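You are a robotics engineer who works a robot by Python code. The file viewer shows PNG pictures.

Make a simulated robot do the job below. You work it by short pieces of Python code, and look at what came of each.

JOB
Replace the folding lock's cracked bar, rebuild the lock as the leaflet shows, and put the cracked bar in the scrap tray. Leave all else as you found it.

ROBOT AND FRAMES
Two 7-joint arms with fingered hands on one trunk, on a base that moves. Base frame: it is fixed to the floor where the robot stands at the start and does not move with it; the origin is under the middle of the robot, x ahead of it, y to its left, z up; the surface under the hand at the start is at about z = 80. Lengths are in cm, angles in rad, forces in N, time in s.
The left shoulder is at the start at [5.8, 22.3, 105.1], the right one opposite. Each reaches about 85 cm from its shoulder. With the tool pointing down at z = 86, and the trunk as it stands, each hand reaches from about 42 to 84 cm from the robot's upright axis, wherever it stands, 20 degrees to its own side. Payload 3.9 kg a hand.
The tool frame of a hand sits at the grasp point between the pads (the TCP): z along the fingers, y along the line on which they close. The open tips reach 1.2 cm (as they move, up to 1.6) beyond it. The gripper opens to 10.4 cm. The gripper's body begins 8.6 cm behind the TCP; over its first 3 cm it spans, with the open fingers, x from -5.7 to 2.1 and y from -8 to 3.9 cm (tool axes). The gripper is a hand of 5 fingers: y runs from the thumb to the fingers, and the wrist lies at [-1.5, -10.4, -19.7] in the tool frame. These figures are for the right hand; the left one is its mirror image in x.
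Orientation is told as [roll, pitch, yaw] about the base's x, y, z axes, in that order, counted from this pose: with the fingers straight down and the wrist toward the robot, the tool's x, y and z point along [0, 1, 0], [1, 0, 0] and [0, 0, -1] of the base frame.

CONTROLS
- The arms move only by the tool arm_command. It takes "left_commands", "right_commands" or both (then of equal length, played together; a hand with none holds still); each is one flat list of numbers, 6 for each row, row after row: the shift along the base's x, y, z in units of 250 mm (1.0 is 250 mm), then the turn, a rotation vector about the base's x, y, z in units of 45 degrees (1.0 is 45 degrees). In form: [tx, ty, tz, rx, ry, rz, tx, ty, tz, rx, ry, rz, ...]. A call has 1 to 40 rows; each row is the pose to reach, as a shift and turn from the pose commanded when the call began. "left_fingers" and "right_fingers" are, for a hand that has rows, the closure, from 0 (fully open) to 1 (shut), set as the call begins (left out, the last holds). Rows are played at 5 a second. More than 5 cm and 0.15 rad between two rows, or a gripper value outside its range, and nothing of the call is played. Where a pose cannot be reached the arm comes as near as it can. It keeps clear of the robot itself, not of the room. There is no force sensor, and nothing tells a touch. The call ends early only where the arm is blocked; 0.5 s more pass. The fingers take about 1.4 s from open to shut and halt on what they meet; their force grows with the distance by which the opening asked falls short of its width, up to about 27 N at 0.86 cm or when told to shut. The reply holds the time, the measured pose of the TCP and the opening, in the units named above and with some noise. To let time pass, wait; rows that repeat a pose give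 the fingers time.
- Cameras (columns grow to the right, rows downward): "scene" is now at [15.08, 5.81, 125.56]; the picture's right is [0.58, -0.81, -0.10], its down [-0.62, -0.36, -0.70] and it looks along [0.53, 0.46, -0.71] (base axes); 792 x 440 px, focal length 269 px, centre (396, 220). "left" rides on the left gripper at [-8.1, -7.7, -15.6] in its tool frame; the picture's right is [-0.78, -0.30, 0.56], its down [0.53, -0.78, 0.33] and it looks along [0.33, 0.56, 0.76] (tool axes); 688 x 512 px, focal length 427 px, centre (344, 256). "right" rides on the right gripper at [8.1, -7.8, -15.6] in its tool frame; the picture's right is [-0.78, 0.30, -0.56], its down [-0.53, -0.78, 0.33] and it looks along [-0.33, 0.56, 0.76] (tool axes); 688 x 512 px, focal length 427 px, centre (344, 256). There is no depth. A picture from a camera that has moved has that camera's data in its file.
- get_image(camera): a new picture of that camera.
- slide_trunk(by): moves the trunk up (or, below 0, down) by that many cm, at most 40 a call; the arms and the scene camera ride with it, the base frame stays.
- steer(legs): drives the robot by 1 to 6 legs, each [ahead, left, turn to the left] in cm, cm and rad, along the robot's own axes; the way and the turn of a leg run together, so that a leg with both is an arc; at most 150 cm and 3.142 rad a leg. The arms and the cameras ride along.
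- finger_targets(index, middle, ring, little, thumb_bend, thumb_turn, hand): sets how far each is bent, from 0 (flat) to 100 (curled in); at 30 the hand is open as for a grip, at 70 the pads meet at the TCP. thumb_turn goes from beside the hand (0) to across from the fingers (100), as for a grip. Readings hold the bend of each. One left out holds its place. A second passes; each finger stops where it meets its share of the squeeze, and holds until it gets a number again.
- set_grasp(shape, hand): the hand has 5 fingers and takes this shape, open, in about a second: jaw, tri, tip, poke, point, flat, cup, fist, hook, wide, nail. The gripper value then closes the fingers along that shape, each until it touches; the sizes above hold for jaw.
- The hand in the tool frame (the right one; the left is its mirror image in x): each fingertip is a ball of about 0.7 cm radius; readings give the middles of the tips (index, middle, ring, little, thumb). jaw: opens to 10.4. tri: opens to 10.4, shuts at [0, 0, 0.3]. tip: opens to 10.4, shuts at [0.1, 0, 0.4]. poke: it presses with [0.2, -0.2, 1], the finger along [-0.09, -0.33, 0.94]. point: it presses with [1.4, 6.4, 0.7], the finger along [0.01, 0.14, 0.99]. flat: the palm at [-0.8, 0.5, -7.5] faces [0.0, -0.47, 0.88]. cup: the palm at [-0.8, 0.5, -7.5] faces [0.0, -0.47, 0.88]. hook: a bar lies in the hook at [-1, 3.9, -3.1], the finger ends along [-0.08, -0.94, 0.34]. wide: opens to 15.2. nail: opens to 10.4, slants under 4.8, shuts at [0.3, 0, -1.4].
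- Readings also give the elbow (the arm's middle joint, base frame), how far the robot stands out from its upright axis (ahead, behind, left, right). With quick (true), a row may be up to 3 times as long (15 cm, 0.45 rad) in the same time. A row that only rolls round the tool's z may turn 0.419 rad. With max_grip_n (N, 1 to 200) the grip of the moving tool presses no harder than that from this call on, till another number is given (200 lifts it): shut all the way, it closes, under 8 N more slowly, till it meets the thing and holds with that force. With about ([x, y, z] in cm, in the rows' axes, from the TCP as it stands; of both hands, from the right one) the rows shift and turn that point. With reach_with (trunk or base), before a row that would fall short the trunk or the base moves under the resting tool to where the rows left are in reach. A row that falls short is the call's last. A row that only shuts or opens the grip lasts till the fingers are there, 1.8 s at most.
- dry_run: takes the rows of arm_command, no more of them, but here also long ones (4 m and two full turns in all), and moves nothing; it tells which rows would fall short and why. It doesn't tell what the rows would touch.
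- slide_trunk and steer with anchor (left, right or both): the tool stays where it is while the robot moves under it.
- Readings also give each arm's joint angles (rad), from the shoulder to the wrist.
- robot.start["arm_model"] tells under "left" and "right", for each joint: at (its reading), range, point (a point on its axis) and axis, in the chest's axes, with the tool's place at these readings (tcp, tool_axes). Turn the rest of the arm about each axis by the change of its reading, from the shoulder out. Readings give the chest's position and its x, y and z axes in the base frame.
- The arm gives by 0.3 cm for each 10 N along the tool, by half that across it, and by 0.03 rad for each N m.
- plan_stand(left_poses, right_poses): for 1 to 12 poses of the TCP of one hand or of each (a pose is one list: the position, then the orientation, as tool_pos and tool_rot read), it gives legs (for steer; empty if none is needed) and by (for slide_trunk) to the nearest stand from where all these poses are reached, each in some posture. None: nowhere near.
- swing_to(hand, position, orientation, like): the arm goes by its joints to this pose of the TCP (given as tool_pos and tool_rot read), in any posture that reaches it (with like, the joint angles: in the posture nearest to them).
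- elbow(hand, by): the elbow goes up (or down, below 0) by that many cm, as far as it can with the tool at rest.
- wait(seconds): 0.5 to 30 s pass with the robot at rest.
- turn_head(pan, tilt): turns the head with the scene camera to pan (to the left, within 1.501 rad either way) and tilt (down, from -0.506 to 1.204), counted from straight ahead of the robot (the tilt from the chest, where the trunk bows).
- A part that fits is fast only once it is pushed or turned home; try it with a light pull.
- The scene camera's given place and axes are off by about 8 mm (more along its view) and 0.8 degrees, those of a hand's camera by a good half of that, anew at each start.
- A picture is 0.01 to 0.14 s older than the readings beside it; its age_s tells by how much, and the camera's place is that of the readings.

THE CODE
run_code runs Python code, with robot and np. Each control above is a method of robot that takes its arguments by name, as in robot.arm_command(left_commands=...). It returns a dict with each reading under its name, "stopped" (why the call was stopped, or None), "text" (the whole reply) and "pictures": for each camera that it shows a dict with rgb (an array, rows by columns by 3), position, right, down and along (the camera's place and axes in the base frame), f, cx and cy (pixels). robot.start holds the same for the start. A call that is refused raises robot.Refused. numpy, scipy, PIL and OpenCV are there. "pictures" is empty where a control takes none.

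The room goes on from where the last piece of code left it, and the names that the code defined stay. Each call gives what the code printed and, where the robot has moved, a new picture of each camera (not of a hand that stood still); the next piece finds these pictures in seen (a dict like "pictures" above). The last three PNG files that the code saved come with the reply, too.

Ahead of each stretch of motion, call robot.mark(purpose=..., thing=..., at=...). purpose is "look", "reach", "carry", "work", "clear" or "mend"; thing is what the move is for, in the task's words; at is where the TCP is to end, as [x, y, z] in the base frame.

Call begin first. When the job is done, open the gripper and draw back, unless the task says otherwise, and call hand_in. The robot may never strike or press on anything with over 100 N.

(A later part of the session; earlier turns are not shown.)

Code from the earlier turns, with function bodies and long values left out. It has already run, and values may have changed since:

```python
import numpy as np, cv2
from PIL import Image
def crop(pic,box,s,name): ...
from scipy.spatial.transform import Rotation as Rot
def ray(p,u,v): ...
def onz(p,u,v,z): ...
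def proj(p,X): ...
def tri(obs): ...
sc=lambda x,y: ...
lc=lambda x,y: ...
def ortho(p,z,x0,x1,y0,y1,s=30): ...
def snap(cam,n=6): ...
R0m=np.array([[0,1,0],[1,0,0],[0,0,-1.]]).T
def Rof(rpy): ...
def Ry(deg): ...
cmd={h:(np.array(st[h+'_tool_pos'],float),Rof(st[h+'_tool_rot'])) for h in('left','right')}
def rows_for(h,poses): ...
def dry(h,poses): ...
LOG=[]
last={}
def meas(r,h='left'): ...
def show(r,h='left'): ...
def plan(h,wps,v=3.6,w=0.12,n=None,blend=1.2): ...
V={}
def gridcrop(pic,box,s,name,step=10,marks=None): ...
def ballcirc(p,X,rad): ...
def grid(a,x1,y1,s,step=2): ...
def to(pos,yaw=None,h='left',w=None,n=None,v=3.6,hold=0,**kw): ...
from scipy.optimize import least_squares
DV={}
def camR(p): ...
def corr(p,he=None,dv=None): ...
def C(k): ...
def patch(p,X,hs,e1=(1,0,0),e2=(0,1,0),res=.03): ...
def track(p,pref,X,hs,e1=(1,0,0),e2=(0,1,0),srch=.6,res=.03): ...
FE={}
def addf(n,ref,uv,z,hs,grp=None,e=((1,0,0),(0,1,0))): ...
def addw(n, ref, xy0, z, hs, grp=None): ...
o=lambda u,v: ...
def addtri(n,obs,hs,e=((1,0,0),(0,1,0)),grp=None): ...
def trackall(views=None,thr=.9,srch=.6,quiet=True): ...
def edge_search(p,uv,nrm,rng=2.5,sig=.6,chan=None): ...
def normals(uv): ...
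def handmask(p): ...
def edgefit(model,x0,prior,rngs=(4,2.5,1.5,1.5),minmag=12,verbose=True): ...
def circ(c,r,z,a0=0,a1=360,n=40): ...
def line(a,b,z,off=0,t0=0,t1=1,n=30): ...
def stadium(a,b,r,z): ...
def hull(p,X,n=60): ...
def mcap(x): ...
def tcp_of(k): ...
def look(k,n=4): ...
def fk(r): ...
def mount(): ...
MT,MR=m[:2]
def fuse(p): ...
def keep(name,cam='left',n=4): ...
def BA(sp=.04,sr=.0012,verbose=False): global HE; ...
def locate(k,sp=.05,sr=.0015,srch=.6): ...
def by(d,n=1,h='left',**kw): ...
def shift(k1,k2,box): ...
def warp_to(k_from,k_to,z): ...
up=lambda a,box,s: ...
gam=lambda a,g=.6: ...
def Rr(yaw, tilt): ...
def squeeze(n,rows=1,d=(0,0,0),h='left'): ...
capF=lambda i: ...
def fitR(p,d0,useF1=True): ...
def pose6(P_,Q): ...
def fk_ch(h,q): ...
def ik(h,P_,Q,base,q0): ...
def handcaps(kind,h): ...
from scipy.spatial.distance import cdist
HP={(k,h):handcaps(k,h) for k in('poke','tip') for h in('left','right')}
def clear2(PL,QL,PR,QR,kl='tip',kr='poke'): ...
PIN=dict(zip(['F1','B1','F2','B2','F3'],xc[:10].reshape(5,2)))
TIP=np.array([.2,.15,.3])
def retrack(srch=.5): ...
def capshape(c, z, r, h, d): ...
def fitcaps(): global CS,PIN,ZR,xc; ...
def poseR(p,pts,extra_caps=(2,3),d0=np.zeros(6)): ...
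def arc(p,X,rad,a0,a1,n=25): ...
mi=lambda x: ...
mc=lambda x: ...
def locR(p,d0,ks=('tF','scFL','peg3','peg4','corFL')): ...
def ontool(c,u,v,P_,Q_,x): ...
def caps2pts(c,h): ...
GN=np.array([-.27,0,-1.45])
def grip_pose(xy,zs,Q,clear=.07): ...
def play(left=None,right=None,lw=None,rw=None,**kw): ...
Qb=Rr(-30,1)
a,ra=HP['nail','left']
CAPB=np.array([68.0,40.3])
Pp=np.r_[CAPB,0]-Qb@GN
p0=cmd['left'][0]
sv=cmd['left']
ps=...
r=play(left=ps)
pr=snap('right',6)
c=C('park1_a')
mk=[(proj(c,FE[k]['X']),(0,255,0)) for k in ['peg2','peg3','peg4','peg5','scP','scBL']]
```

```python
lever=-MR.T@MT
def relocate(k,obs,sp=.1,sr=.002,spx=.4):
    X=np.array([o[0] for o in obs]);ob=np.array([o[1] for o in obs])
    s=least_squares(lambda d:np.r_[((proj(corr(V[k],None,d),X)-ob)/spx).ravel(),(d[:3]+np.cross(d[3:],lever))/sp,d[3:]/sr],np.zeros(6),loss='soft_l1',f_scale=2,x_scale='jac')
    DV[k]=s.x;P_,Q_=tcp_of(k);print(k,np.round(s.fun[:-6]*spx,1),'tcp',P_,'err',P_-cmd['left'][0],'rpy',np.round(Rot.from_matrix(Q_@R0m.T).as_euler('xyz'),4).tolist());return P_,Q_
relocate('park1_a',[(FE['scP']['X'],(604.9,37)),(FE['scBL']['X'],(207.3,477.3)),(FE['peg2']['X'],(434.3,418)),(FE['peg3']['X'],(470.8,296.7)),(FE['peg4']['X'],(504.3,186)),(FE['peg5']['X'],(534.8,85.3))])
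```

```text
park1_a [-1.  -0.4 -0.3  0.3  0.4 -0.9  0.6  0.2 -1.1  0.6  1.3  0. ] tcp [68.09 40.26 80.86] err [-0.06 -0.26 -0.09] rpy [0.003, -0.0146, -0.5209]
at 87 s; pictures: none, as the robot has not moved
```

```python
for k in HP:
    a,ra=HP[k];print(k,len(a),a.min(0),a.max(0),ra.max())
a,ra=HP['nail','left'];print(np.c_[a,ra][ra>1.2][::3])
print(TIP, last['r']['left_joints'] if 'left_joints' in last['r'] else [k for k in last['r']])
for k in ['B1_a']:
    im=ortho(C(k),85.1,53,63,18,28,s=80);
    for x in range(54,63): cv2.line(im,(0,int((63-x)*80)),(800,int((63-x)*80)),(255,255,0),1);cv2.putText(im,str(x),(2,int((63-x)*80)-2),0,.5,(255,255,0),1)
    for y in range(19,28): cv2.line(im,(int((28-y)*80),0),(int((28-y)*80),800),(255,255,0),1);cv2.putText(im,str(y),(int((28-y)*80)+2,14),0,.5,(255,255,0),1)
    Image.fromarray(gam(im)).save('a.png')
# earlier pry
for r in LOG[-14:]:
    print(r['t'],r['left_tool_pos'],r['left_tool_rot'],r['left_grip_width'],r['right_tool_pos'],r['right_tool_rot'],r['stopped'])
```

```text
('poke', 'left') 145 [ -8.5 -10.4 -19.7] [4.4 3.2 0.3] 3.4
('poke', 'right') 145 [ -4.4 -10.4 -19.7] [8.5 3.2 0.3] 3.4
('tip', 'left') 154 [ -8.5 -10.4 -19.7] [4.4 3.9 0.3] 3.4
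('tip', 'right') 154 [ -4.4 -10.4 -19.7] [8.5 3.9 0.3] 3.4
('nail', 'left') 162 [ -8.5 -10.4 -19.7] [ 4.4  5.3 -1.4] 3.4
[[ -0.6    1.8   -8.8    1.6 ]
 [ -0.47   0.35 -10.     1.6 ]
 [ -0.33  -1.11 -11.2    1.6 ]
 [ -0.2   -2.56 -12.4    1.6 ]
 [ -0.06  -4.02 -13.6    1.6 ]
 [  1.2    1.5   -9.2    1.6 ]
 [  1.21   0.   -10.4    1.6 ]
 [  1.22  -1.5  -11.6    1.6 ]
 [  1.23  -3.   -12.8    1.6 ]
 [  1.24  -4.5  -14.     1.6 ]
 [  2.92   0.75  -9.77   1.6 ]
 [  2.81  -0.68 -10.92   1.6 ]
 [  2.69  -2.12 -12.08   1.6 ]
 [  2.58  -3.55 -13.23   1.6 ]
 [  4.4    1.    -9.5    1.6 ]
 [  4.15  -0.5  -10.73   1.6 ]
 [  3.9   -2.   -11.95   1.6 ]
 [  3.65  -3.5  -13.18   1.6 ]
 [  1.5   -5.   -14.5    3.4 ]
 [  1.5   -6.35 -15.8    3.4 ]
 [  1.5   -7.7  -17.1    3.4 ]
 [  1.5   -9.05 -18.4    3.4 ]
 [  1.5  -10.4  -19.7    3.4 ]
 [ -0.    -4.92  -9.68   1.7 ]
 [ -0.    -5.11  -7.69   1.7 ]
 [ -0.    -5.3   -5.7    1.7 ]]
[0.2  0.15 0.3 ] ['stopped', 'text', 't', 'left_tool_pos', 'left_tool_rot', 'left_grip_width', 'left_shape', 'left_bend', 'left_fingertips', 'left_joint angles', 'left_elbow', 'right_tool_pos', 'right_tool_rot', 'right_grip_width', 'right_shape', 'right_bend', 'right_fingertips', 'right_joint angles', 'right_elbow', "left joints allow a turn about the tool's z of", 'trunk travel left (down, up)', 'robot x, y, heading', 'stands out', 'chest position', 'chest axes', 'head pan, tilt', 'pictures']
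67.6 [41.46, 37.25, 81.63] [0.002, -0.029, -1.309] 1.36 [48.76, 33.5, 83.41] [-0.003, -0.323, 1.303] None
68.5 [41.5, 37.2, 82.08] [0.002, -0.029, -1.309] 1.29 [48.74, 33.51, 83.41] [-0.001, -0.323, 1.303] None
69.4 [41.52, 37.16, 82.55] [0.002, -0.031, -1.309] 1.24 [48.74, 33.65, 83.38] [-0.003, -0.325, 1.302] None
70.4 [41.6, 37.18, 83.02] [0.002, -0.031, -1.309] 1.24 [48.84, 33.5, 83.38] [-0.003, -0.327, 1.302] None
71.2 [41.58, 37.27, 83.36] [0.004, -0.031, -1.309] 1.24 [48.83, 33.54, 83.37] [-0.003, -0.325, 1.302] None
72.5 [41.55, 37.35, 83.87] [0.002, -0.031, -1.309] 1.24 [48.78, 33.68, 83.29] [-0.001, -0.327, 1.302] None
73.9 [41.43, 37.29, 82.25] [0.002, -0.031, -1.309] 1.26 [48.77, 33.68, 83.33] [-0.001, -0.327, 1.302] None
75.2 [41.36, 37.02, 81.68] [0.002, -0.031, -1.309] 1.26 [48.81, 33.39, 83.4] [-0.003, -0.323, 1.304] None
78.4 [41.55, 37.01, 84.95] [0.002, -0.031, -1.309] 3.1 [48.83, 33.49, 86.16] [-0.003, -0.31, 1.306] None
80.6 [54.29, 37.16, 84.03] [0.002, -0.012, -0.527] 2.68 [48.93, 24.82, 88.1] [-0.003, -0.31, 1.306] None
82.4 [54.89, 37.2, 82.61] [0.004, -0.013, -0.528] 2.68 [48.93, 24.83, 88.08] [-0.003, -0.31, 1.306] None
84.0 [54.59, 37.22, 82.65] [0.004, -0.013, -0.528] 0.97 [48.92, 24.82, 88.08] [-0.003, -0.31, 1.306] None
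84.9 [54.56, 37.29, 83.09] [0.004, -0.013, -0.528] 0.97 [48.91, 24.83, 88.08] [-0.003, -0.31, 1.306] None
87.3 [68.01, 40.48, 80.91] [0.002, -0.011, -0.529] 0.98 [48.92, 24.84, 88.09] [-0.003, -0.31, 1.306] None
at 87 s; pictures: a.png
```

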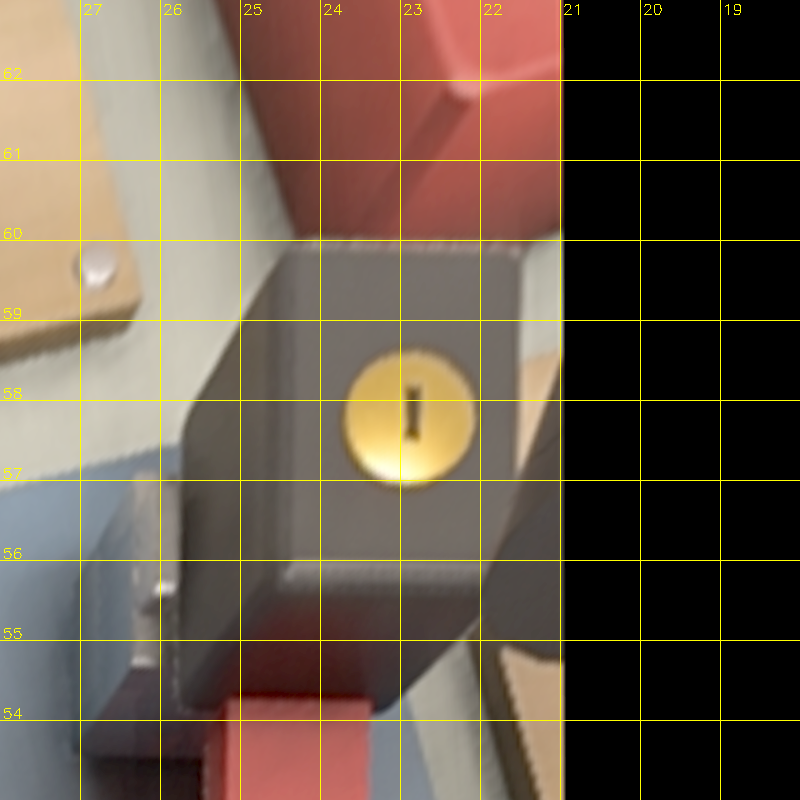

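```python
def boxd(P,lo,hi): return np.linalg.norm(np.maximum(0,np.maximum(np.array(lo)-P,P-np.array(hi))),axis=1)
def barpts(a,b,za,zb,n=27):
    a=np.array(a);b=np.array(b);u=(b-a)/np.linalg.norm(b-a);v=np.array([-u[1],u[0]]);t=np.linspace(0,1,n)[:,None]
    return np.concatenate([np.c_[a+(b-a)*t+o*v,za+(zb-za)*t] for o in(-1,-.5,0,.5,1)])
def hpts(P,Q,k,h): a,ra=HP[k,h];return P+a@Q.T,ra
uc=(PIN['B1']-PIN['F2']);uc/=np.linalg.norm(uc)
raised=np.r_[barpts(PIN['F2'],PIN['B2'],ZR,ZR+2.3),barpts(PIN['F3'],PIN['B2'],82.5,84.8),barpts(PIN['F3'],(56,22.9),ZR,ZR+2.3),barpts(PIN['F1'],PIN['B1'],ZR,ZR)]
caps=np.array([np.r_[PIN[k],ZR+.4] for k in('F1','F2','F3')])
out=[]
for s in (4.2,5,6.5):
  for ry in (15,30,45,60,75,90):
    QR=Rr(ry,18);xy=PIN['F2']+uc*s;PR=np.r_[xy,0]-QR@TIP;PR[2]=83.4
    X,ra=hpts(PR,QR,'poke','right');cb=(cdist(X,raised)-ra[:,None]).min();cc=(cdist(X,caps)-ra[:,None]-.8).min()
    row=[]
    for ly in(-105,-90,-75,-60,-45,-30,-15,0):
        QL=Rr(ly,2);m=9
        for dz in(0,2.3):
            PL=np.r_[PIN['B2'],0]-QL@GN;PL[2]=81.55+dz;m=min(m,clear2(PL,QL,PR,QR,'nail'))
        row.append(round(m,1))
    print(s,ry,'bars',round(cb,2),'caps',round(cc,2),row)
for ly in(-105,-90,-75,-60,-45,-30,-15,0):
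    QL=Rr(ly,2);PL=np.r_[PIN['B2'],0]-QL@GN;PL[2]=81.55;X,ra=hpts(PL,QL,'nail','left')
    print(ly,'lock',round((boxd(X,(55.65,21.4,82),(60,24.5,85.1))-ra).min(),2),'red1',round((cdist(X,barpts(PIN['F1'],PIN['B1'],ZR,ZR))-ra[:,None]).min(),2),'red3',round((cdist(X,barpts(PIN['F3'],(56,22.9),ZR,ZR))-ra[:,None]).min(),2),'pinB1',round((cdist(X,[np.r_[PIN['B1'],83.5]])-ra[:,None]-.3).min(),2))
```

```text
4.2 15 bars 0.63 caps 1.81 [np.float64(4.7), np.float64(4.4), np.float64(2.4), np.float64(0.7), np.float64(-0.1), np.float64(-0.3), np.float64(-0.2), np.float64(-0.6)]
4.2 30 bars 0.64 caps 1.22 [np.float64(3.9), np.float64(4.3), np.float64(2.6), np.float64(1.0), np.float64(-0.1), np.float64(-0.8), np.float64(-0.6), np.float64(-1.2)]
4.2 45 bars 0.65 caps 0.86 [np.float64(3.3), np.float64(3.6), np.float64(2.8), np.float64(1.3), np.float64(-0.1), np.float64(-1.6), np.float64(-1.6), np.float64(-2.1)]
4.2 60 bars 0.65 caps 0.87 [np.float64(2.7), np.float64(3.1), np.float64(3.0), np.float64(1.5), np.float64(0.2), np.float64(-1.6), np.float64(-3.2), np.float64(-2.4)]
4.2 75 bars 0.66 caps 1.22 [np.float64(1.7), np.float64(2.1), np.float64(2.4), np.float64(1.1), np.float64(-0.3), np.float64(-1.7), np.float64(-3.5), np.float64(-4.1)]
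4.2 90 bars 0.66 caps 1.81 [np.float64(1.2), np.float64(1.5), np.float64(1.4), np.float64(0.4), np.float64(-1.0), np.float64(-2.1), np.float64(-2.3), np.float64(-4.4)]
5 15 bars 1.05 caps 2.13 [np.float64(4.2), np.float64(4.0), np.float64(2.1), np.float64(0.4), np.float64(-0.4), np.float64(-0.5), np.float64(-0.8), np.float64(-1.4)]
5 30 bars 1.08 caps 1.54 [np.float64(3.3), np.float64(3.7), np.float64(2.3), np.float64(0.7), np.float64(-0.4), np.float64(-1.5), np.float64(-1.4), np.float64(-1.6)]
5 45 bars 1.03 caps 1.17 [np.float64(2.7), np.float64(3.1), np.float64(2.5), np.float64(1.1), np.float64(-0.3), np.float64(-2.3), np.float64(-2.2), np.float64(-2.2)]
5 60 bars 0.83 caps 1.17 [np.float64(2.0), np.float64(2.4), np.float64(2.5), np.float64(1.2), np.float64(-0.2), np.float64(-2.1), np.float64(-3.7), np.float64(-2.2)]
5 75 bars 0.69 caps 1.55 [np.float64(1.1), np.float64(1.5), np.float64(1.6), np.float64(0.3), np.float64(-1.0), np.float64(-2.0), np.float64(-3.5), np.float64(-4.6)]
5 90 bars 0.65 caps 2.19 [np.float64(0.6), np.float64(0.9), np.float64(0.6), np.float64(-0.4), np.float64(-1.8), np.float64(-2.3), np.float64(-2.7), np.float64(-4.0)]
6.5 15 bars 1.18 caps 2.4 [np.float64(3.1), np.float64(3.2), np.float64(1.4), np.float64(-0.2), np.float64(-1.6), np.float64(-1.5), np.float64(-1.9), np.float64(-1.8)]
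6.5 30 bars 0.95 caps 1.92 [np.float64(2.3), np.float64(2.7), np.float64(1.9), np.float64(0.3), np.float64(-1.6), np.float64(-2.6), np.float64(-2.4), np.float64(-2.0)]
6.5 45 bars 0.76 caps 1.99 [np.float64(1.7), np.float64(2.1), np.float64(1.7), np.float64(0.4), np.float64(-0.9), np.float64(-3.3), np.float64(-3.0), np.float64(-2.3)]
6.5 60 bars 0.59 caps 2.14 [np.float64(0.8), np.float64(1.2), np.float64(1.0), np.float64(-0.3), np.float64(-1.7), np.float64(-2.5), np.float64(-4.4), np.float64(-3.1)]
6.5 75 bars 0.48 caps 2.52 [np.float64(0.1), np.float64(0.4), np.float64(0.1), np.float64(-1.0), np.float64(-1.9), np.float64(-2.3), np.float64(-3.1), np.float64(-5.3)]
6.5 90 bars 0.9 caps 3.17 [np.float64(-0.5), np.float64(-0.4), np.float64(-0.7), np.float64(-1.9), np.float64(-1.9), np.float64(-2.7), np.float64(-2.6), np.float64(-2.9)]
-105 lock 0.13 red1 2.61 red3 1.17 pinB1 2.81
-90 lock -0.52 red1 1.51 red3 1.05 pinB1 1.82
-75 lock -0.43 red1 0.8 red3 1.55 pinB1 1.29
-60 lock -0.01 red1 0.98 red3 2.5 pinB1 1.58
-45 lock 0.76 red1 1.67 red3 3.57 pinB1 2.48
-30 lock 1.89 red1 2.58 red3 4.55 pinB1 3.62
-15 lock 3.23 red1 2.66 red3 5.13 pinB1 2.78
0 lock 4.53 red1 1.72 red3 5.04 pinB1 1.95
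at 87 s; pictures: none, as the robot has not moved
```

```python
def drawhand(k,shape='nail',name='a.png',box=(150,130,420,480),s=3.5):
    c=C(k);P_,Q_=tcp_of(k);c0=corr(V[k]);P0,Q0=V[k]['tool'];a,ra=HP[shape,'left']
    mk=[(arc(c0,P0+Q0@x,r_,0,360),(255,255,0)) for x,r_ in zip(a,ra) if x[2]>-7 and abs(x[0])<1.3]
    gridcrop(c0,box,s,name,marks=mk)
drawhand('park1_a')
a,ra=HP['nail','left'];print(np.c_[a,ra][(a[:,1]>2.5)&(a[:,2]>-7)])
def opened(k,dw):
    a,ra=HP[k,'left'];a=a.copy();f=np.clip(1+(a[:,2]+1.4)/9,0,1)*(np.abs(a[:,0])<.6);a[:,1]+=np.sign(a[:,1])*f*dw/2;return a,ra
for d in (0,1,1.5,2,2.5,3):
  for ly in(-105,-91,-75):
    QL=Rr(ly,2);PL=np.r_[PIN['B2']-[d,0],0]-QL@GN;PL[2]=81.8;a,ra=opened('nail',1.3);X=PL+a@QL.T
    dl=boxd(X,(55.65,21.4,82),(60,24.5,85.1))-ra;dc=cdist(X,[np.r_[PIN['B2'],83.4]])[:,0]-ra-.75
    row=[]
    for ry in(30,45,60,75):
        QR=Rr(ry,18);PR=np.r_[PIN['F2']+uc*4.2,0]-QR@TIP;PR[2]=83.4;row.append(round(float(min(clear2(PL+[0,0,dz],QL,PR,QR,'nail') for dz in(0,2))),1))
    print(d,ly,'lock',round(dl.min(),2),a[dl.argmin()],'cap',round(dc.min(),2),'hands',row)
```

```text
[[ 1.1   2.63 -6.16  0.85]
 [ 1.1   2.77 -5.54  0.85]
 [ 1.1   2.91 -4.93  0.85]
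 [ 1.1   3.06 -4.31  0.85]
 [ 1.1   3.2  -3.7   0.85]
 [ 1.1   3.2  -3.7   0.8 ]
 [ 1.1   2.55 -3.5   0.8 ]
 [ 2.8   2.57 -5.54  0.85]
 [ 2.8   2.71 -4.93  0.85]
 [ 2.8   2.86 -4.31  0.85]
 [ 2.8   3.   -3.7   0.85]
 [ 2.8   3.   -3.7   0.8 ]
 [-0.55  3.27 -6.78  0.9 ]
 [-0.53  3.61 -6.26  0.9 ]
 [-0.5   3.95 -5.75  0.9 ]
 [-0.47  4.29 -5.24  0.9 ]
 [-0.45  4.62 -4.72  0.9 ]
 [-0.43  4.96 -4.21  0.9 ]
 [-0.4   5.3  -3.7   0.9 ]
 [-0.4   5.3  -3.7   0.8 ]
 [-0.38  4.95 -3.14  0.8 ]
 [-0.35  4.6  -2.58  0.8 ]
 [-0.33  4.25 -2.01  0.8 ]
 [-0.3   3.9  -1.45  0.8 ]
 [-0.3   3.9  -1.45  0.75]
 [-0.29  3.27 -1.44  0.75]
 [-0.28  2.65 -1.42  0.75]]
0 -105 lock 0.14 [-0.38  5.47 -3.14] cap 0.43 hands [4.0, 3.3, 2.7, 1.7]
0 -91 lock -0.77 [-0.38  5.47 -3.14] cap 0.43 hands [4.3, 3.7, 3.0, 2.1]
0 -75 lock -0.65 [-0.38  5.47 -3.14] cap 0.43 hands [2.8, 3.0, 3.2, 2.3]
1 -105 lock 1.01 [ 2.8  3.  -3.7] cap 0.05 hands [3.1, 2.4, 1.7, 0.7]
1 -91 lock -0.18 [-0.38  5.47 -3.14] cap -0.07 hands [3.5, 2.8, 2.0, 1.1]
1 -75 lock -0.65 [-0.38  5.47 -3.14] cap -0.14 hands [2.8, 3.0, 2.4, 1.4]
1.5 -105 lock 1.01 [ 2.8  3.  -3.7] cap 0.07 hands [2.7, 1.9, 1.2, 0.2]
1.5 -91 lock 0.32 [-0.38  5.47 -3.14] cap -0.11 hands [3.0, 2.3, 1.5, 0.6]
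1.5 -75 lock -0.65 [-0.38  5.47 -3.14] cap -0.22 hands [2.8, 2.7, 1.9, 0.9]
2 -105 lock 1.01 [ 2.8  3.  -3.7] cap 0.24 hands [2.2, 1.5, 0.7, -0.3]
2 -91 lock 0.81 [-0.35  5.17 -2.58] cap 0.02 hands [2.6, 1.8, 1.0, 0.1]
2 -75 lock -0.61 [-0.38  5.47 -3.14] cap -0.12 hands [2.7, 2.2, 1.5, 0.4]
2.5 -105 lock 1.01 [ 2.8  3.  -3.7] cap 0.22 hands [1.8, 1.0, 0.2, -0.8]
2.5 -91 lock 1.31 [-0.35  5.17 -2.58] cap -0.07 hands [2.1, 1.4, 0.5, -0.4]
2.5 -75 lock -0.16 [-0.38  5.47 -3.14] cap -0.05 hands [2.2, 1.8, 1.0, -0.1]
3 -105 lock 1.02 [ 2.8  3.  -3.7] cap 0.19 hands [1.3, 0.5, -0.3, -1.3]
3 -91 lock 1.63 [ 2.8  3.  -3.7] cap -0.18 hands [1.7, 0.9, 0.1, -0.9]
3 -75 lock 0.32 [-0.4   5.78 -3.7 ] cap -0.16 hands [1.8, 1.3, 0.5, -0.6]
at 87 s; pictures: a.png
```

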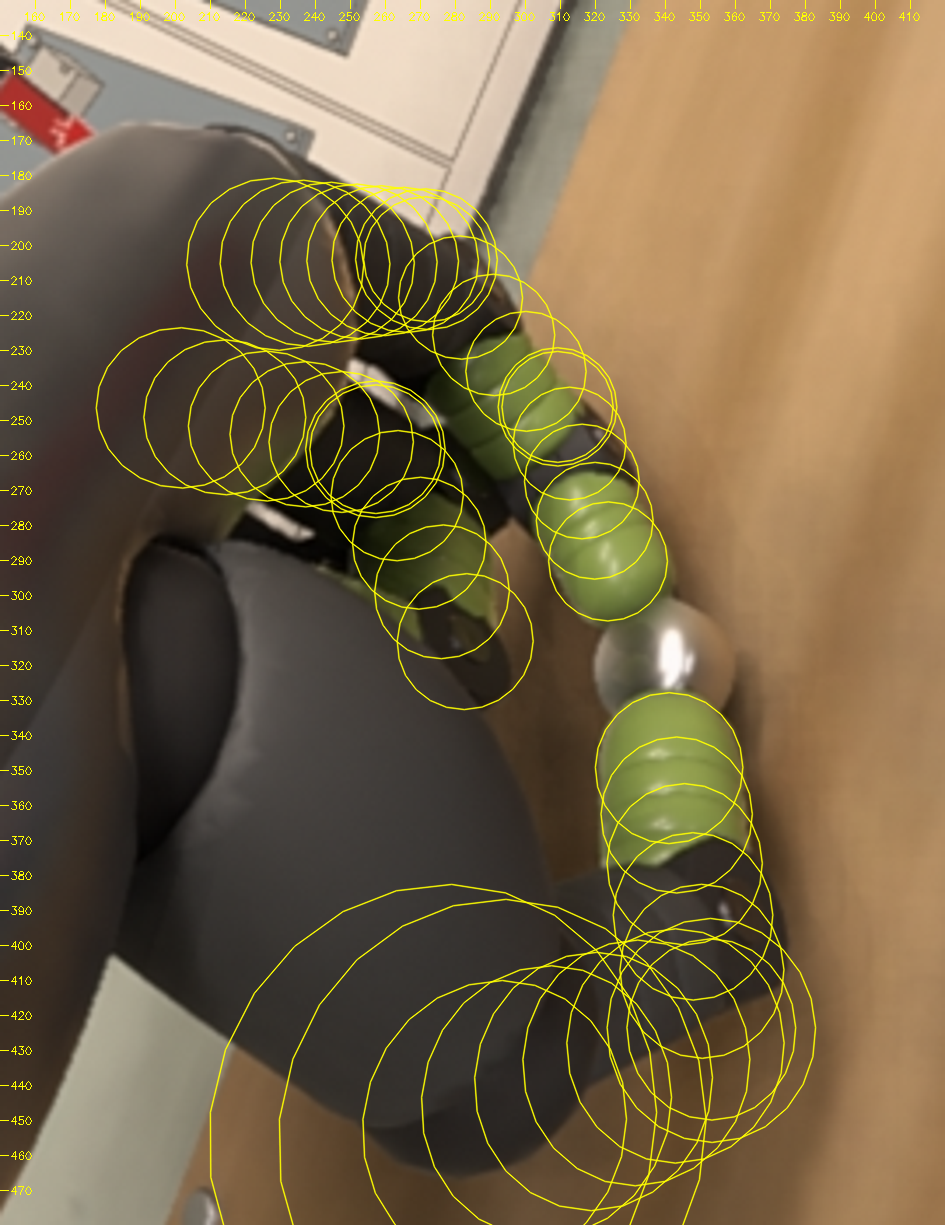

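```python
r=by([0,0,-.92],n=3)
robot.mark(purpose='clear',thing='push-on cap of the back left joint',at=[float(x) for x in cmd['left'][0]+[0,0,3]])
r=play(left=[cmd['left']]*3,lw=2.7)
P_,Q_=look('park1_b')
crop(V['park1_b'],(270,240,420,400),6,'a.png')
```

```text
t 88.2 stopped None pos [68.23 40.46 79.97] err [ 0.07 -0.06 -0.06] rot [0.004, -0.015, -0.526] w 0.98 tips [-0.39, 1.1, -1.29] [-0.25, -1.39, -1.49] chest [3.55, 8.3, 105.8]
t 90.2 stopped None pos [68.08 40.42 79.81] err [-0.08 -0.1  -0.22] rot [0.004, -0.012, -0.527] w 2.54 tips [-0.18, 1.94, -1.4] [-0.24, -1.96, -1.41] chest [3.56, 8.3, 105.79]
park1_b feat 1 rms 0.05 tcp [68.08 40.2  79.86] rpy [0.0025, -0.0114, -0.527] err [-0.08 -0.32 -0.17]
at 90 s; pictures: scene, left, a.png
```

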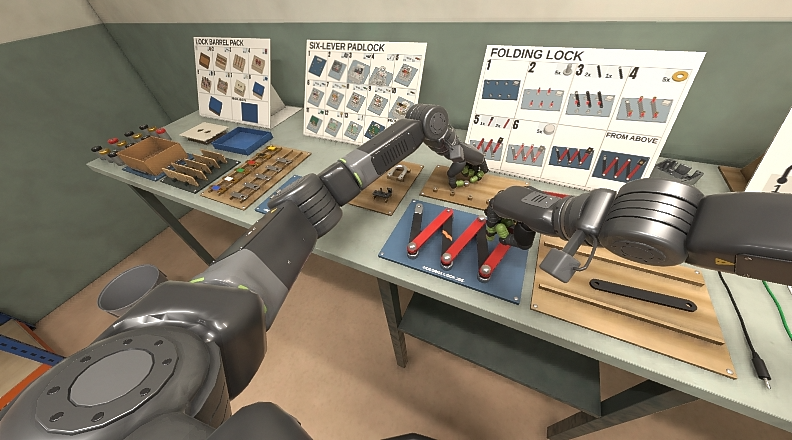

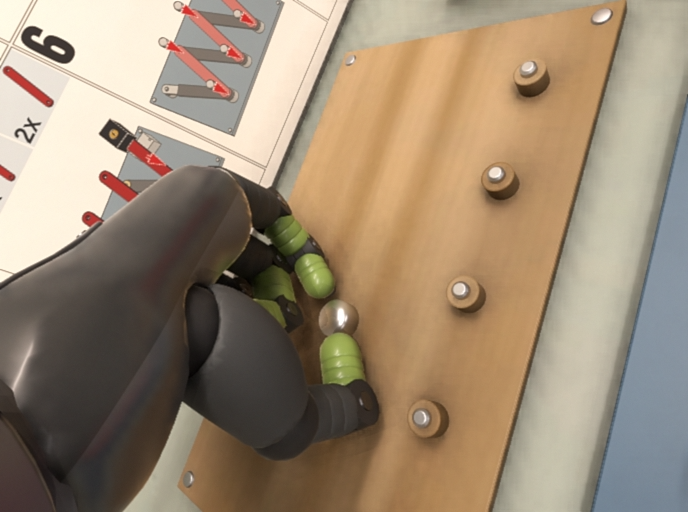

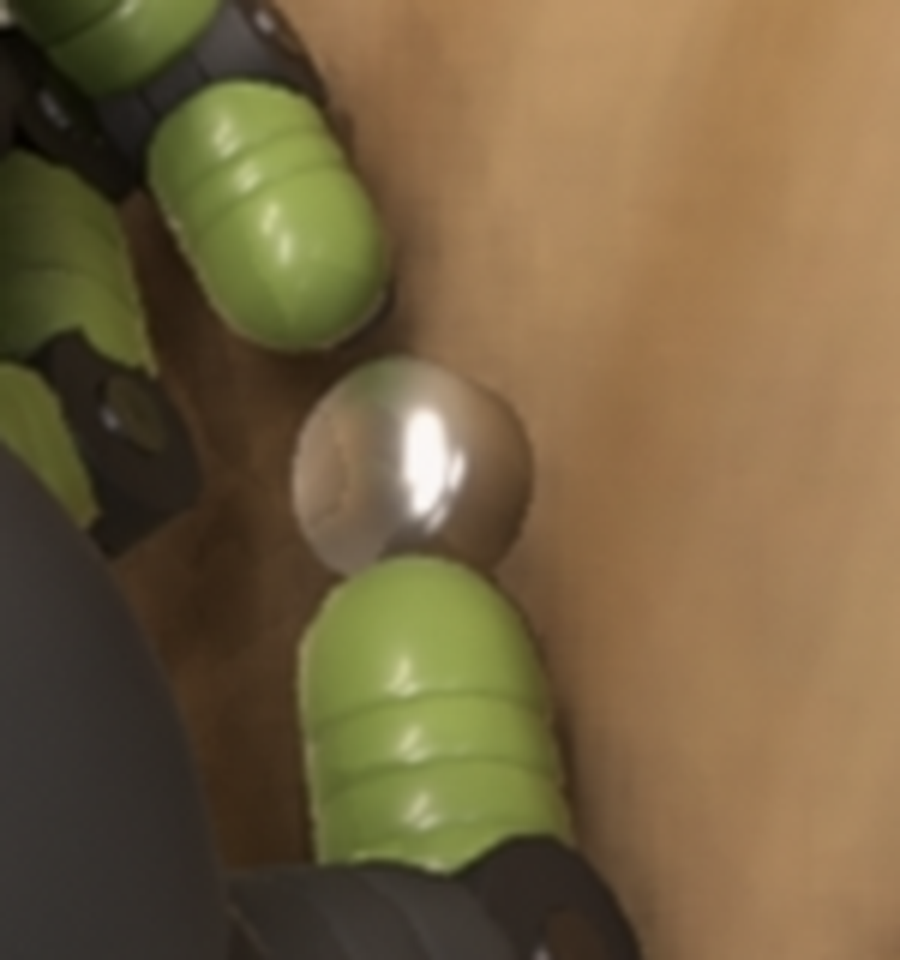

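```python
ur2=(PIN['B2']-PIN['F2']);ur2/=np.linalg.norm(ur2)
QE=Rr(-98,3);GE=PIN['B2']-1.2*ur2
PE=np.r_[GE,0]-QE@GN;PE[2]=81.8
QR=Rr(48,18);PRc=np.r_[PIN['F2']+uc*4.4,0]-QR@TIP;PRc[2]=83.4
a,ra=opened('nail',1.3);X=PE+a@QE.T
print('lock',(boxd(X,(55.65,21.4,82),(60,24.5,85.1))-ra).min(),'hands',clear2(PE,QE,PRc,QR,'nail'),clear2(PE+[0,0,2.2],QE,PRc,QR,'nail'))
p0=cmd['left'][0]
pl=plan('left',[(p0+[0,0,3.2],Qb),(p0+[-4,-3,5.5],Rr(-50,1)),(PE+[1,1,4.5],QE),(PE+[0,0,2.6],QE)],blend=.6,w=.135)
pr_=plan('right',[(PRc+[0,-1,4],QR),(PRc+[0,0,1.2],QR)],n=len(pl)-3)
pr_+= [pr_[-1]]*3
print(len(pl),[round(float(clear2(a[0],a[1],b[0],b[1],'nail')),1) for a,b in zip(pl,pr_)])
for (p,Q) in pl:
    X=p+a@Q.T;print(p,round((boxd(X,(55.65,21.4,82),(60,24.5,85.1))-ra).min(),1),round((X[:,2]-ra).min(),1))
print(robot.dry_run(left_commands=rows_for('left',pl),right_commands=rows_for('right',pr_))['text'])
print(PE,PRc)
```

```text
lock 0.6588542591895121 hands 2.1288660378490905 2.5109762894797956
13 [9.2, 9.7, 9.5, 8.9, 8.5, 8.0, 7.7, 7.9, 6.7, 5.1, 3.7, 2.9, 2.5]
[68.16 40.52 80.73] 14.9 81.3
[68.12 40.49 82.77] 16.3 83.4
[66.81 39.51 84.  ] 15.0 84.6
[65.31 38.38 84.87] 12.7 85.5
[63.86 37.27 85.55] 10.5 86.2
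[62.63 36.22 85.68] 8.4 86.3
[61.39 35.16 85.8 ] 6.6 86.4
[60.15 34.11 85.92] 5.0 86.5
[58.92 33.06 86.04] 4.0 86.6
[57.68 32.   86.16] 3.3 86.7
[56.44 30.94 86.22] 2.7 86.8
[55.59 30.11 84.96] 1.4 85.5
[55.29 29.82 84.4 ] 1.1 84.9
every row is in reach
left fingertips at the last pose, as now bent (base frame): [[54.8, 27.9, 85.7], [56.2, 30.2, 89.1], [57.8, 30.3, 90.0], [58.9, 30.3, 90.6], [55.3, 31.7, 85.7]]
right fingertips at the last pose, as now bent (base frame): [[46.8, 32.3, 84.1], [46.3, 30.1, 88.7], [47.1, 28.6, 89.5], [47.7, 27.5, 90.0], [45.4, 31.3, 88.2]]
[55.29 29.82 81.8 ] [46.93 32.11 83.4 ]
at 90 s; pictures: scene
```

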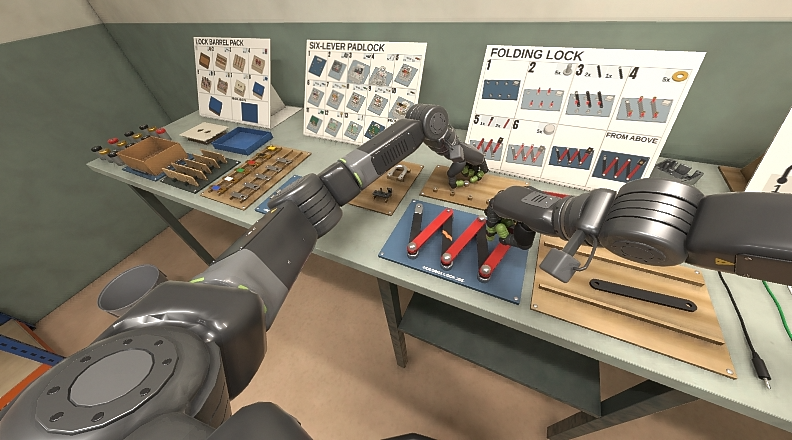

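```python
robot.mark(purpose='reach',thing='back end of the middle red bar (right finger to the cracked bar)',at=[float(x) for x in PE])
r=play(left=pl,right=pr_,lw=3.0)
P_,Q_=look('E2_a')
c=C('E2_a')
mk=[(proj(c,stadium(PIN['F2'],PIN['B2'],1,ZR)),(0,255,0)),(proj(c,stadium(PIN['F3'],PIN['B2'],1,82.51)),(0,255,255)),(proj(c,stadium(PIN['F2'],PIN['B1'],1,82.51)),(255,255,0)),(proj(c,np.r_[GE,ZR]),(255,255,255))]
gridcrop(c,(0,0,688,512),2,'a.png',step=50,marks=mk);
```

```text
t 93.8 stopped None pos [55.3  29.64 84.11] err [ 0.01 -0.18 -0.29] rot [-0.003, -0.053, -1.713] w 3.06 tips [-0.25, 2.22, -1.44] [-0.17, -2.36, -1.48] chest [3.62, 8.33, 105.75]
t 93.8 stopped None pos [46.76 32.03 84.31] err [-0.17 -0.08 -0.29] rot [-0.003, -0.31, 0.839] w 0.03 tips [0.22, 0.01, 0.3] [0.59, -0.28, -4.15] chest [3.62, 8.33, 105.75]
E2_a feat 0 rms 0 tcp [55.31 29.61 84.12] rpy [-0.0029, -0.053, -1.7133] err [ 0.02 -0.2  -0.28]
at 94 s; pictures: scene, right, left, a.png
```

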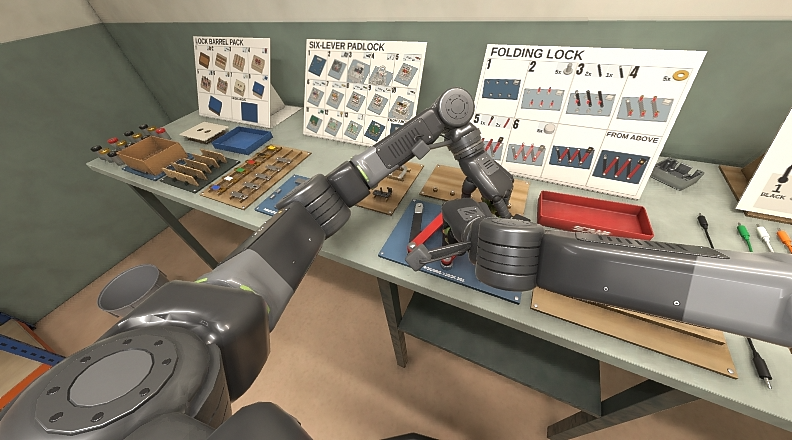

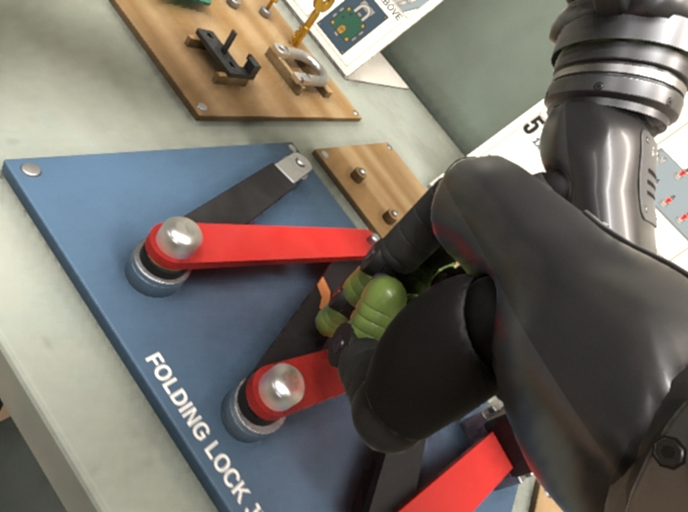

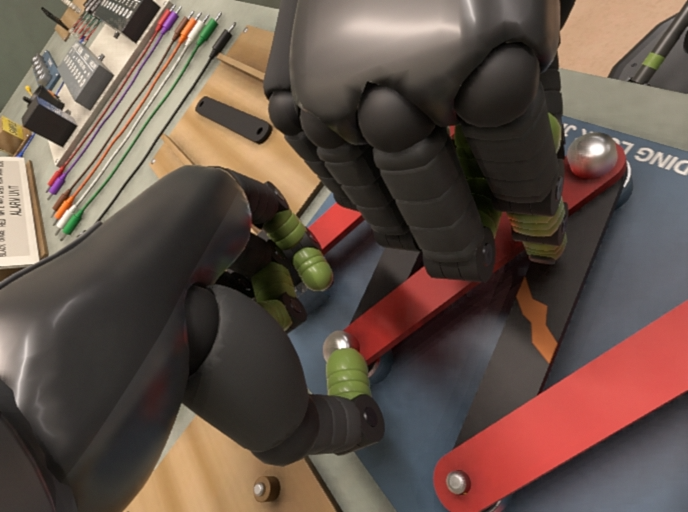

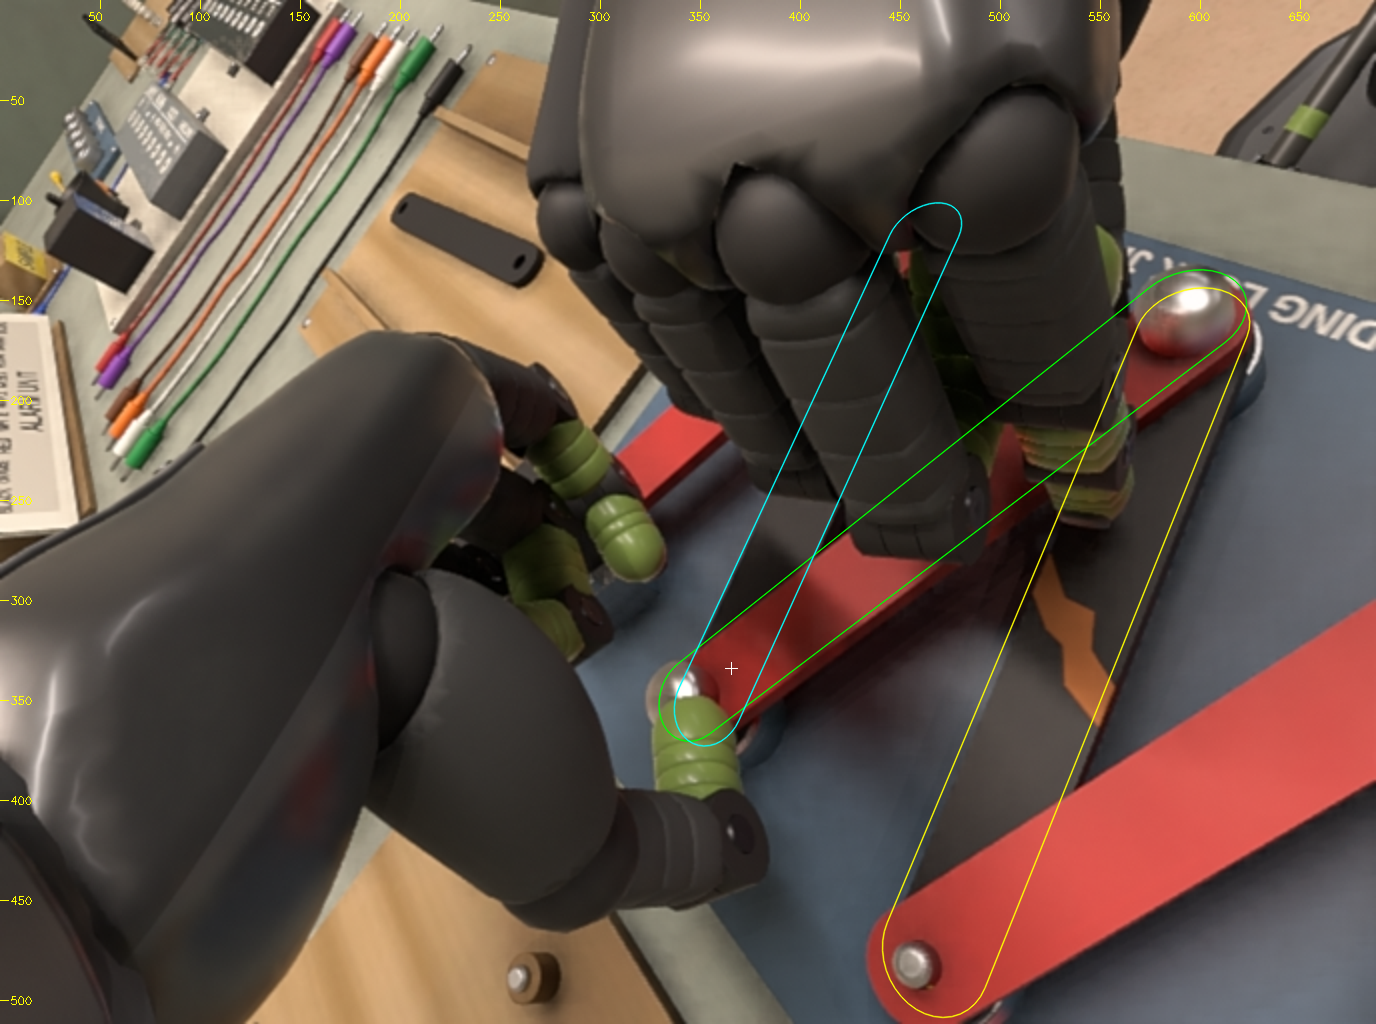

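```python
r=last['r'];Pm,Qm=meas(r,'right');tipw=Pm+Qm@np.array(r['right_fingertips'][0]);print(tipw,'lateral',np.cross(uc,tipw[:2]-PIN['F2']),'along',uc@(tipw[:2]-PIN['F2']))
mk2=mk+[(arc(c,tipw,.72,0,360),(255,0,255))]
gridcrop(c,(480,170,640,330),6,'a.png',marks=mk2)
gridcrop(c,(425,445,505,512),12,'b.png',marks=[(proj(c,circ(PIN['B1'],.35,ZR)),(0,255,0)),(proj(c,circ(PIN['B1'],.25,ZR+.5)),(0,255,255)),(proj(c,stadium(PIN['F1'],PIN['B1'],1,ZR)),(0,255,0))]);
```

```text
[46.66 32.25 84.03] lateral -0.005807322176667462 along 4.079932812686575
at 94 s; pictures: a.png, b.png
```

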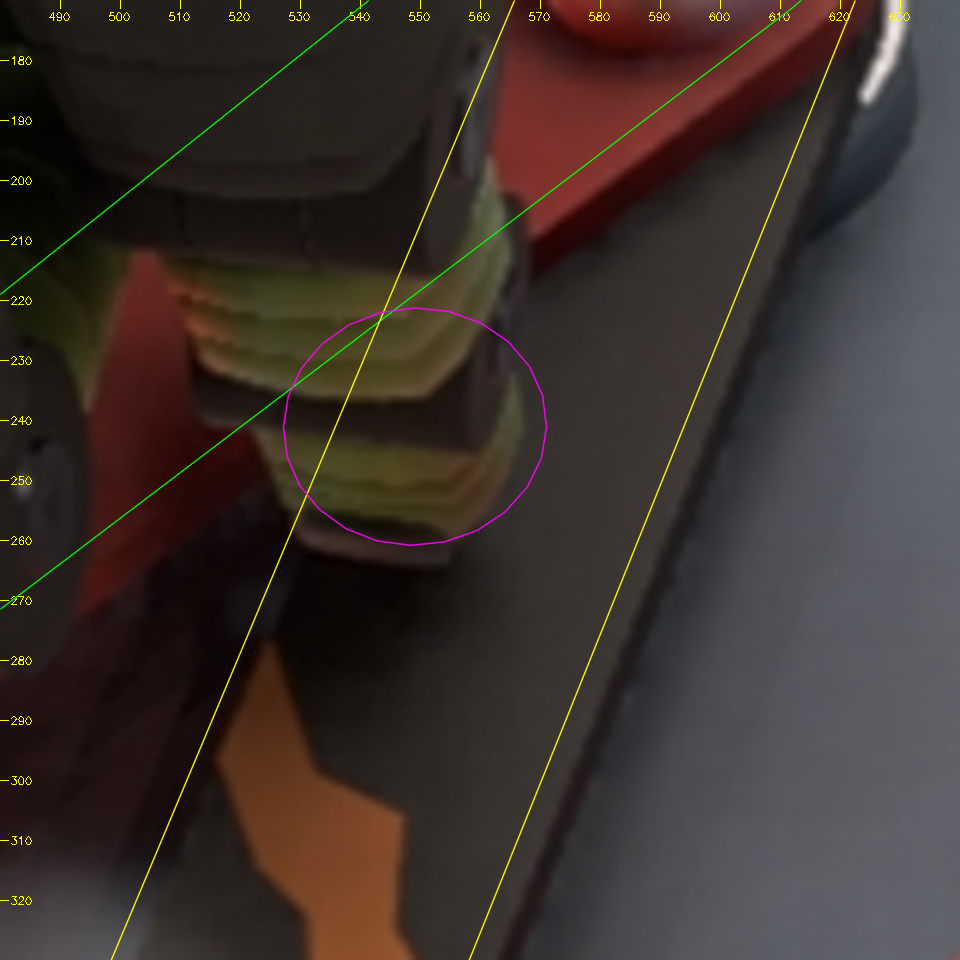

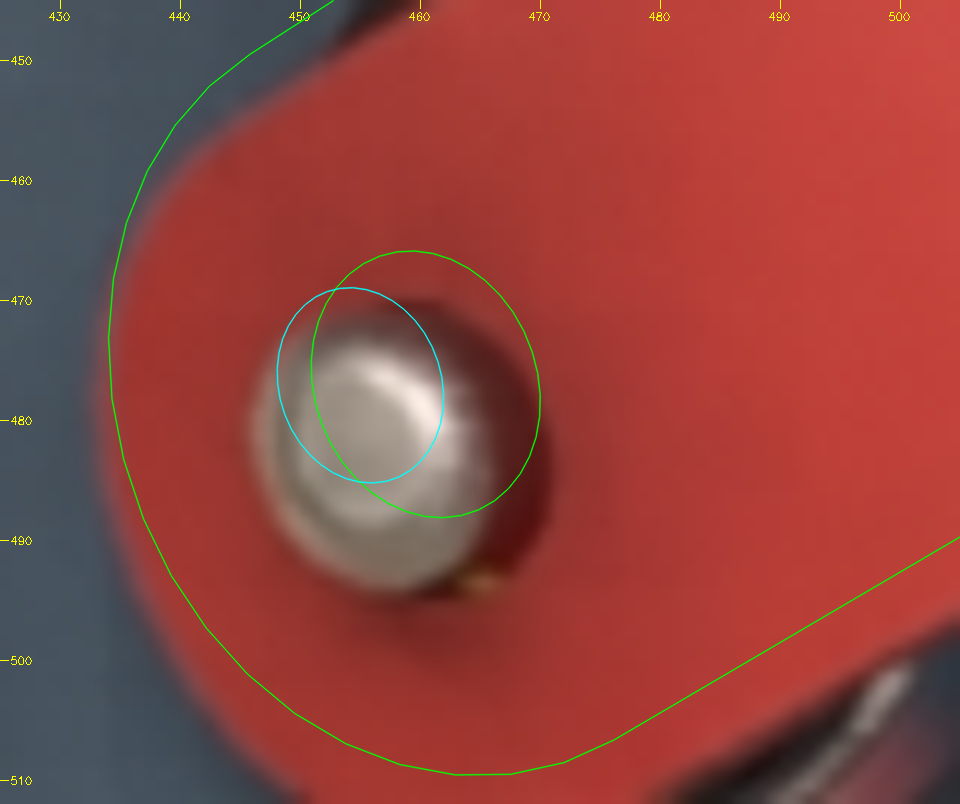

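```python
robot.mark(purpose='reach',thing='back end of the middle red bar (right finger holds the cracked bar down)',at=[float(x) for x in PE])
pl=plan('left',[((55.27,30.08,82.10),QE)],n=5)
pr_=plan('right',[((47.11,32.39,83.8),QR),((47.11,32.39,82.75),QR)],n=5,blend=.2)
r=play(left=pl,right=pr_)
P_,Q_=look('E2_b')
c=C('E2_b')
mk=[(proj(c,stadium(PIN['F2'],PIN['B2'],1,ZR)),(0,255,0)),(proj(c,stadium(PIN['F2'],PIN['B1'],1,82.51)),(255,255,0)),(proj(c,np.r_[GE,ZR]),(255,255,255))]
gridcrop(c,(250,100,688,512),3,'a.png',step=50,marks=mk);
```

```text
t 95.5 stopped None pos [55.12 29.69 81.99] err [-0.15 -0.39 -0.11] rot [-0.001, -0.051, -1.717] w 3.06 tips [-0.25, 2.22, -1.44] [-0.17, -2.36, -1.48] chest [3.4, 8.16, 105.72]
t 95.5 stopped None pos [47.1  32.47 83.37] err [-0.01  0.08  0.62] rot [-0.003, -0.321, 0.838] w 0.03 tips [0.17, -0.16, 0.26] [0.59, -0.28, -4.15] chest [3.4, 8.16, 105.72]
E2_b feat 0 rms 0 tcp [55.19 29.73 82.03] rpy [-0.0028, -0.0509, -1.7145] err [-0.08 -0.35 -0.07]
at 95 s; pictures: scene, right, left, a.png
```

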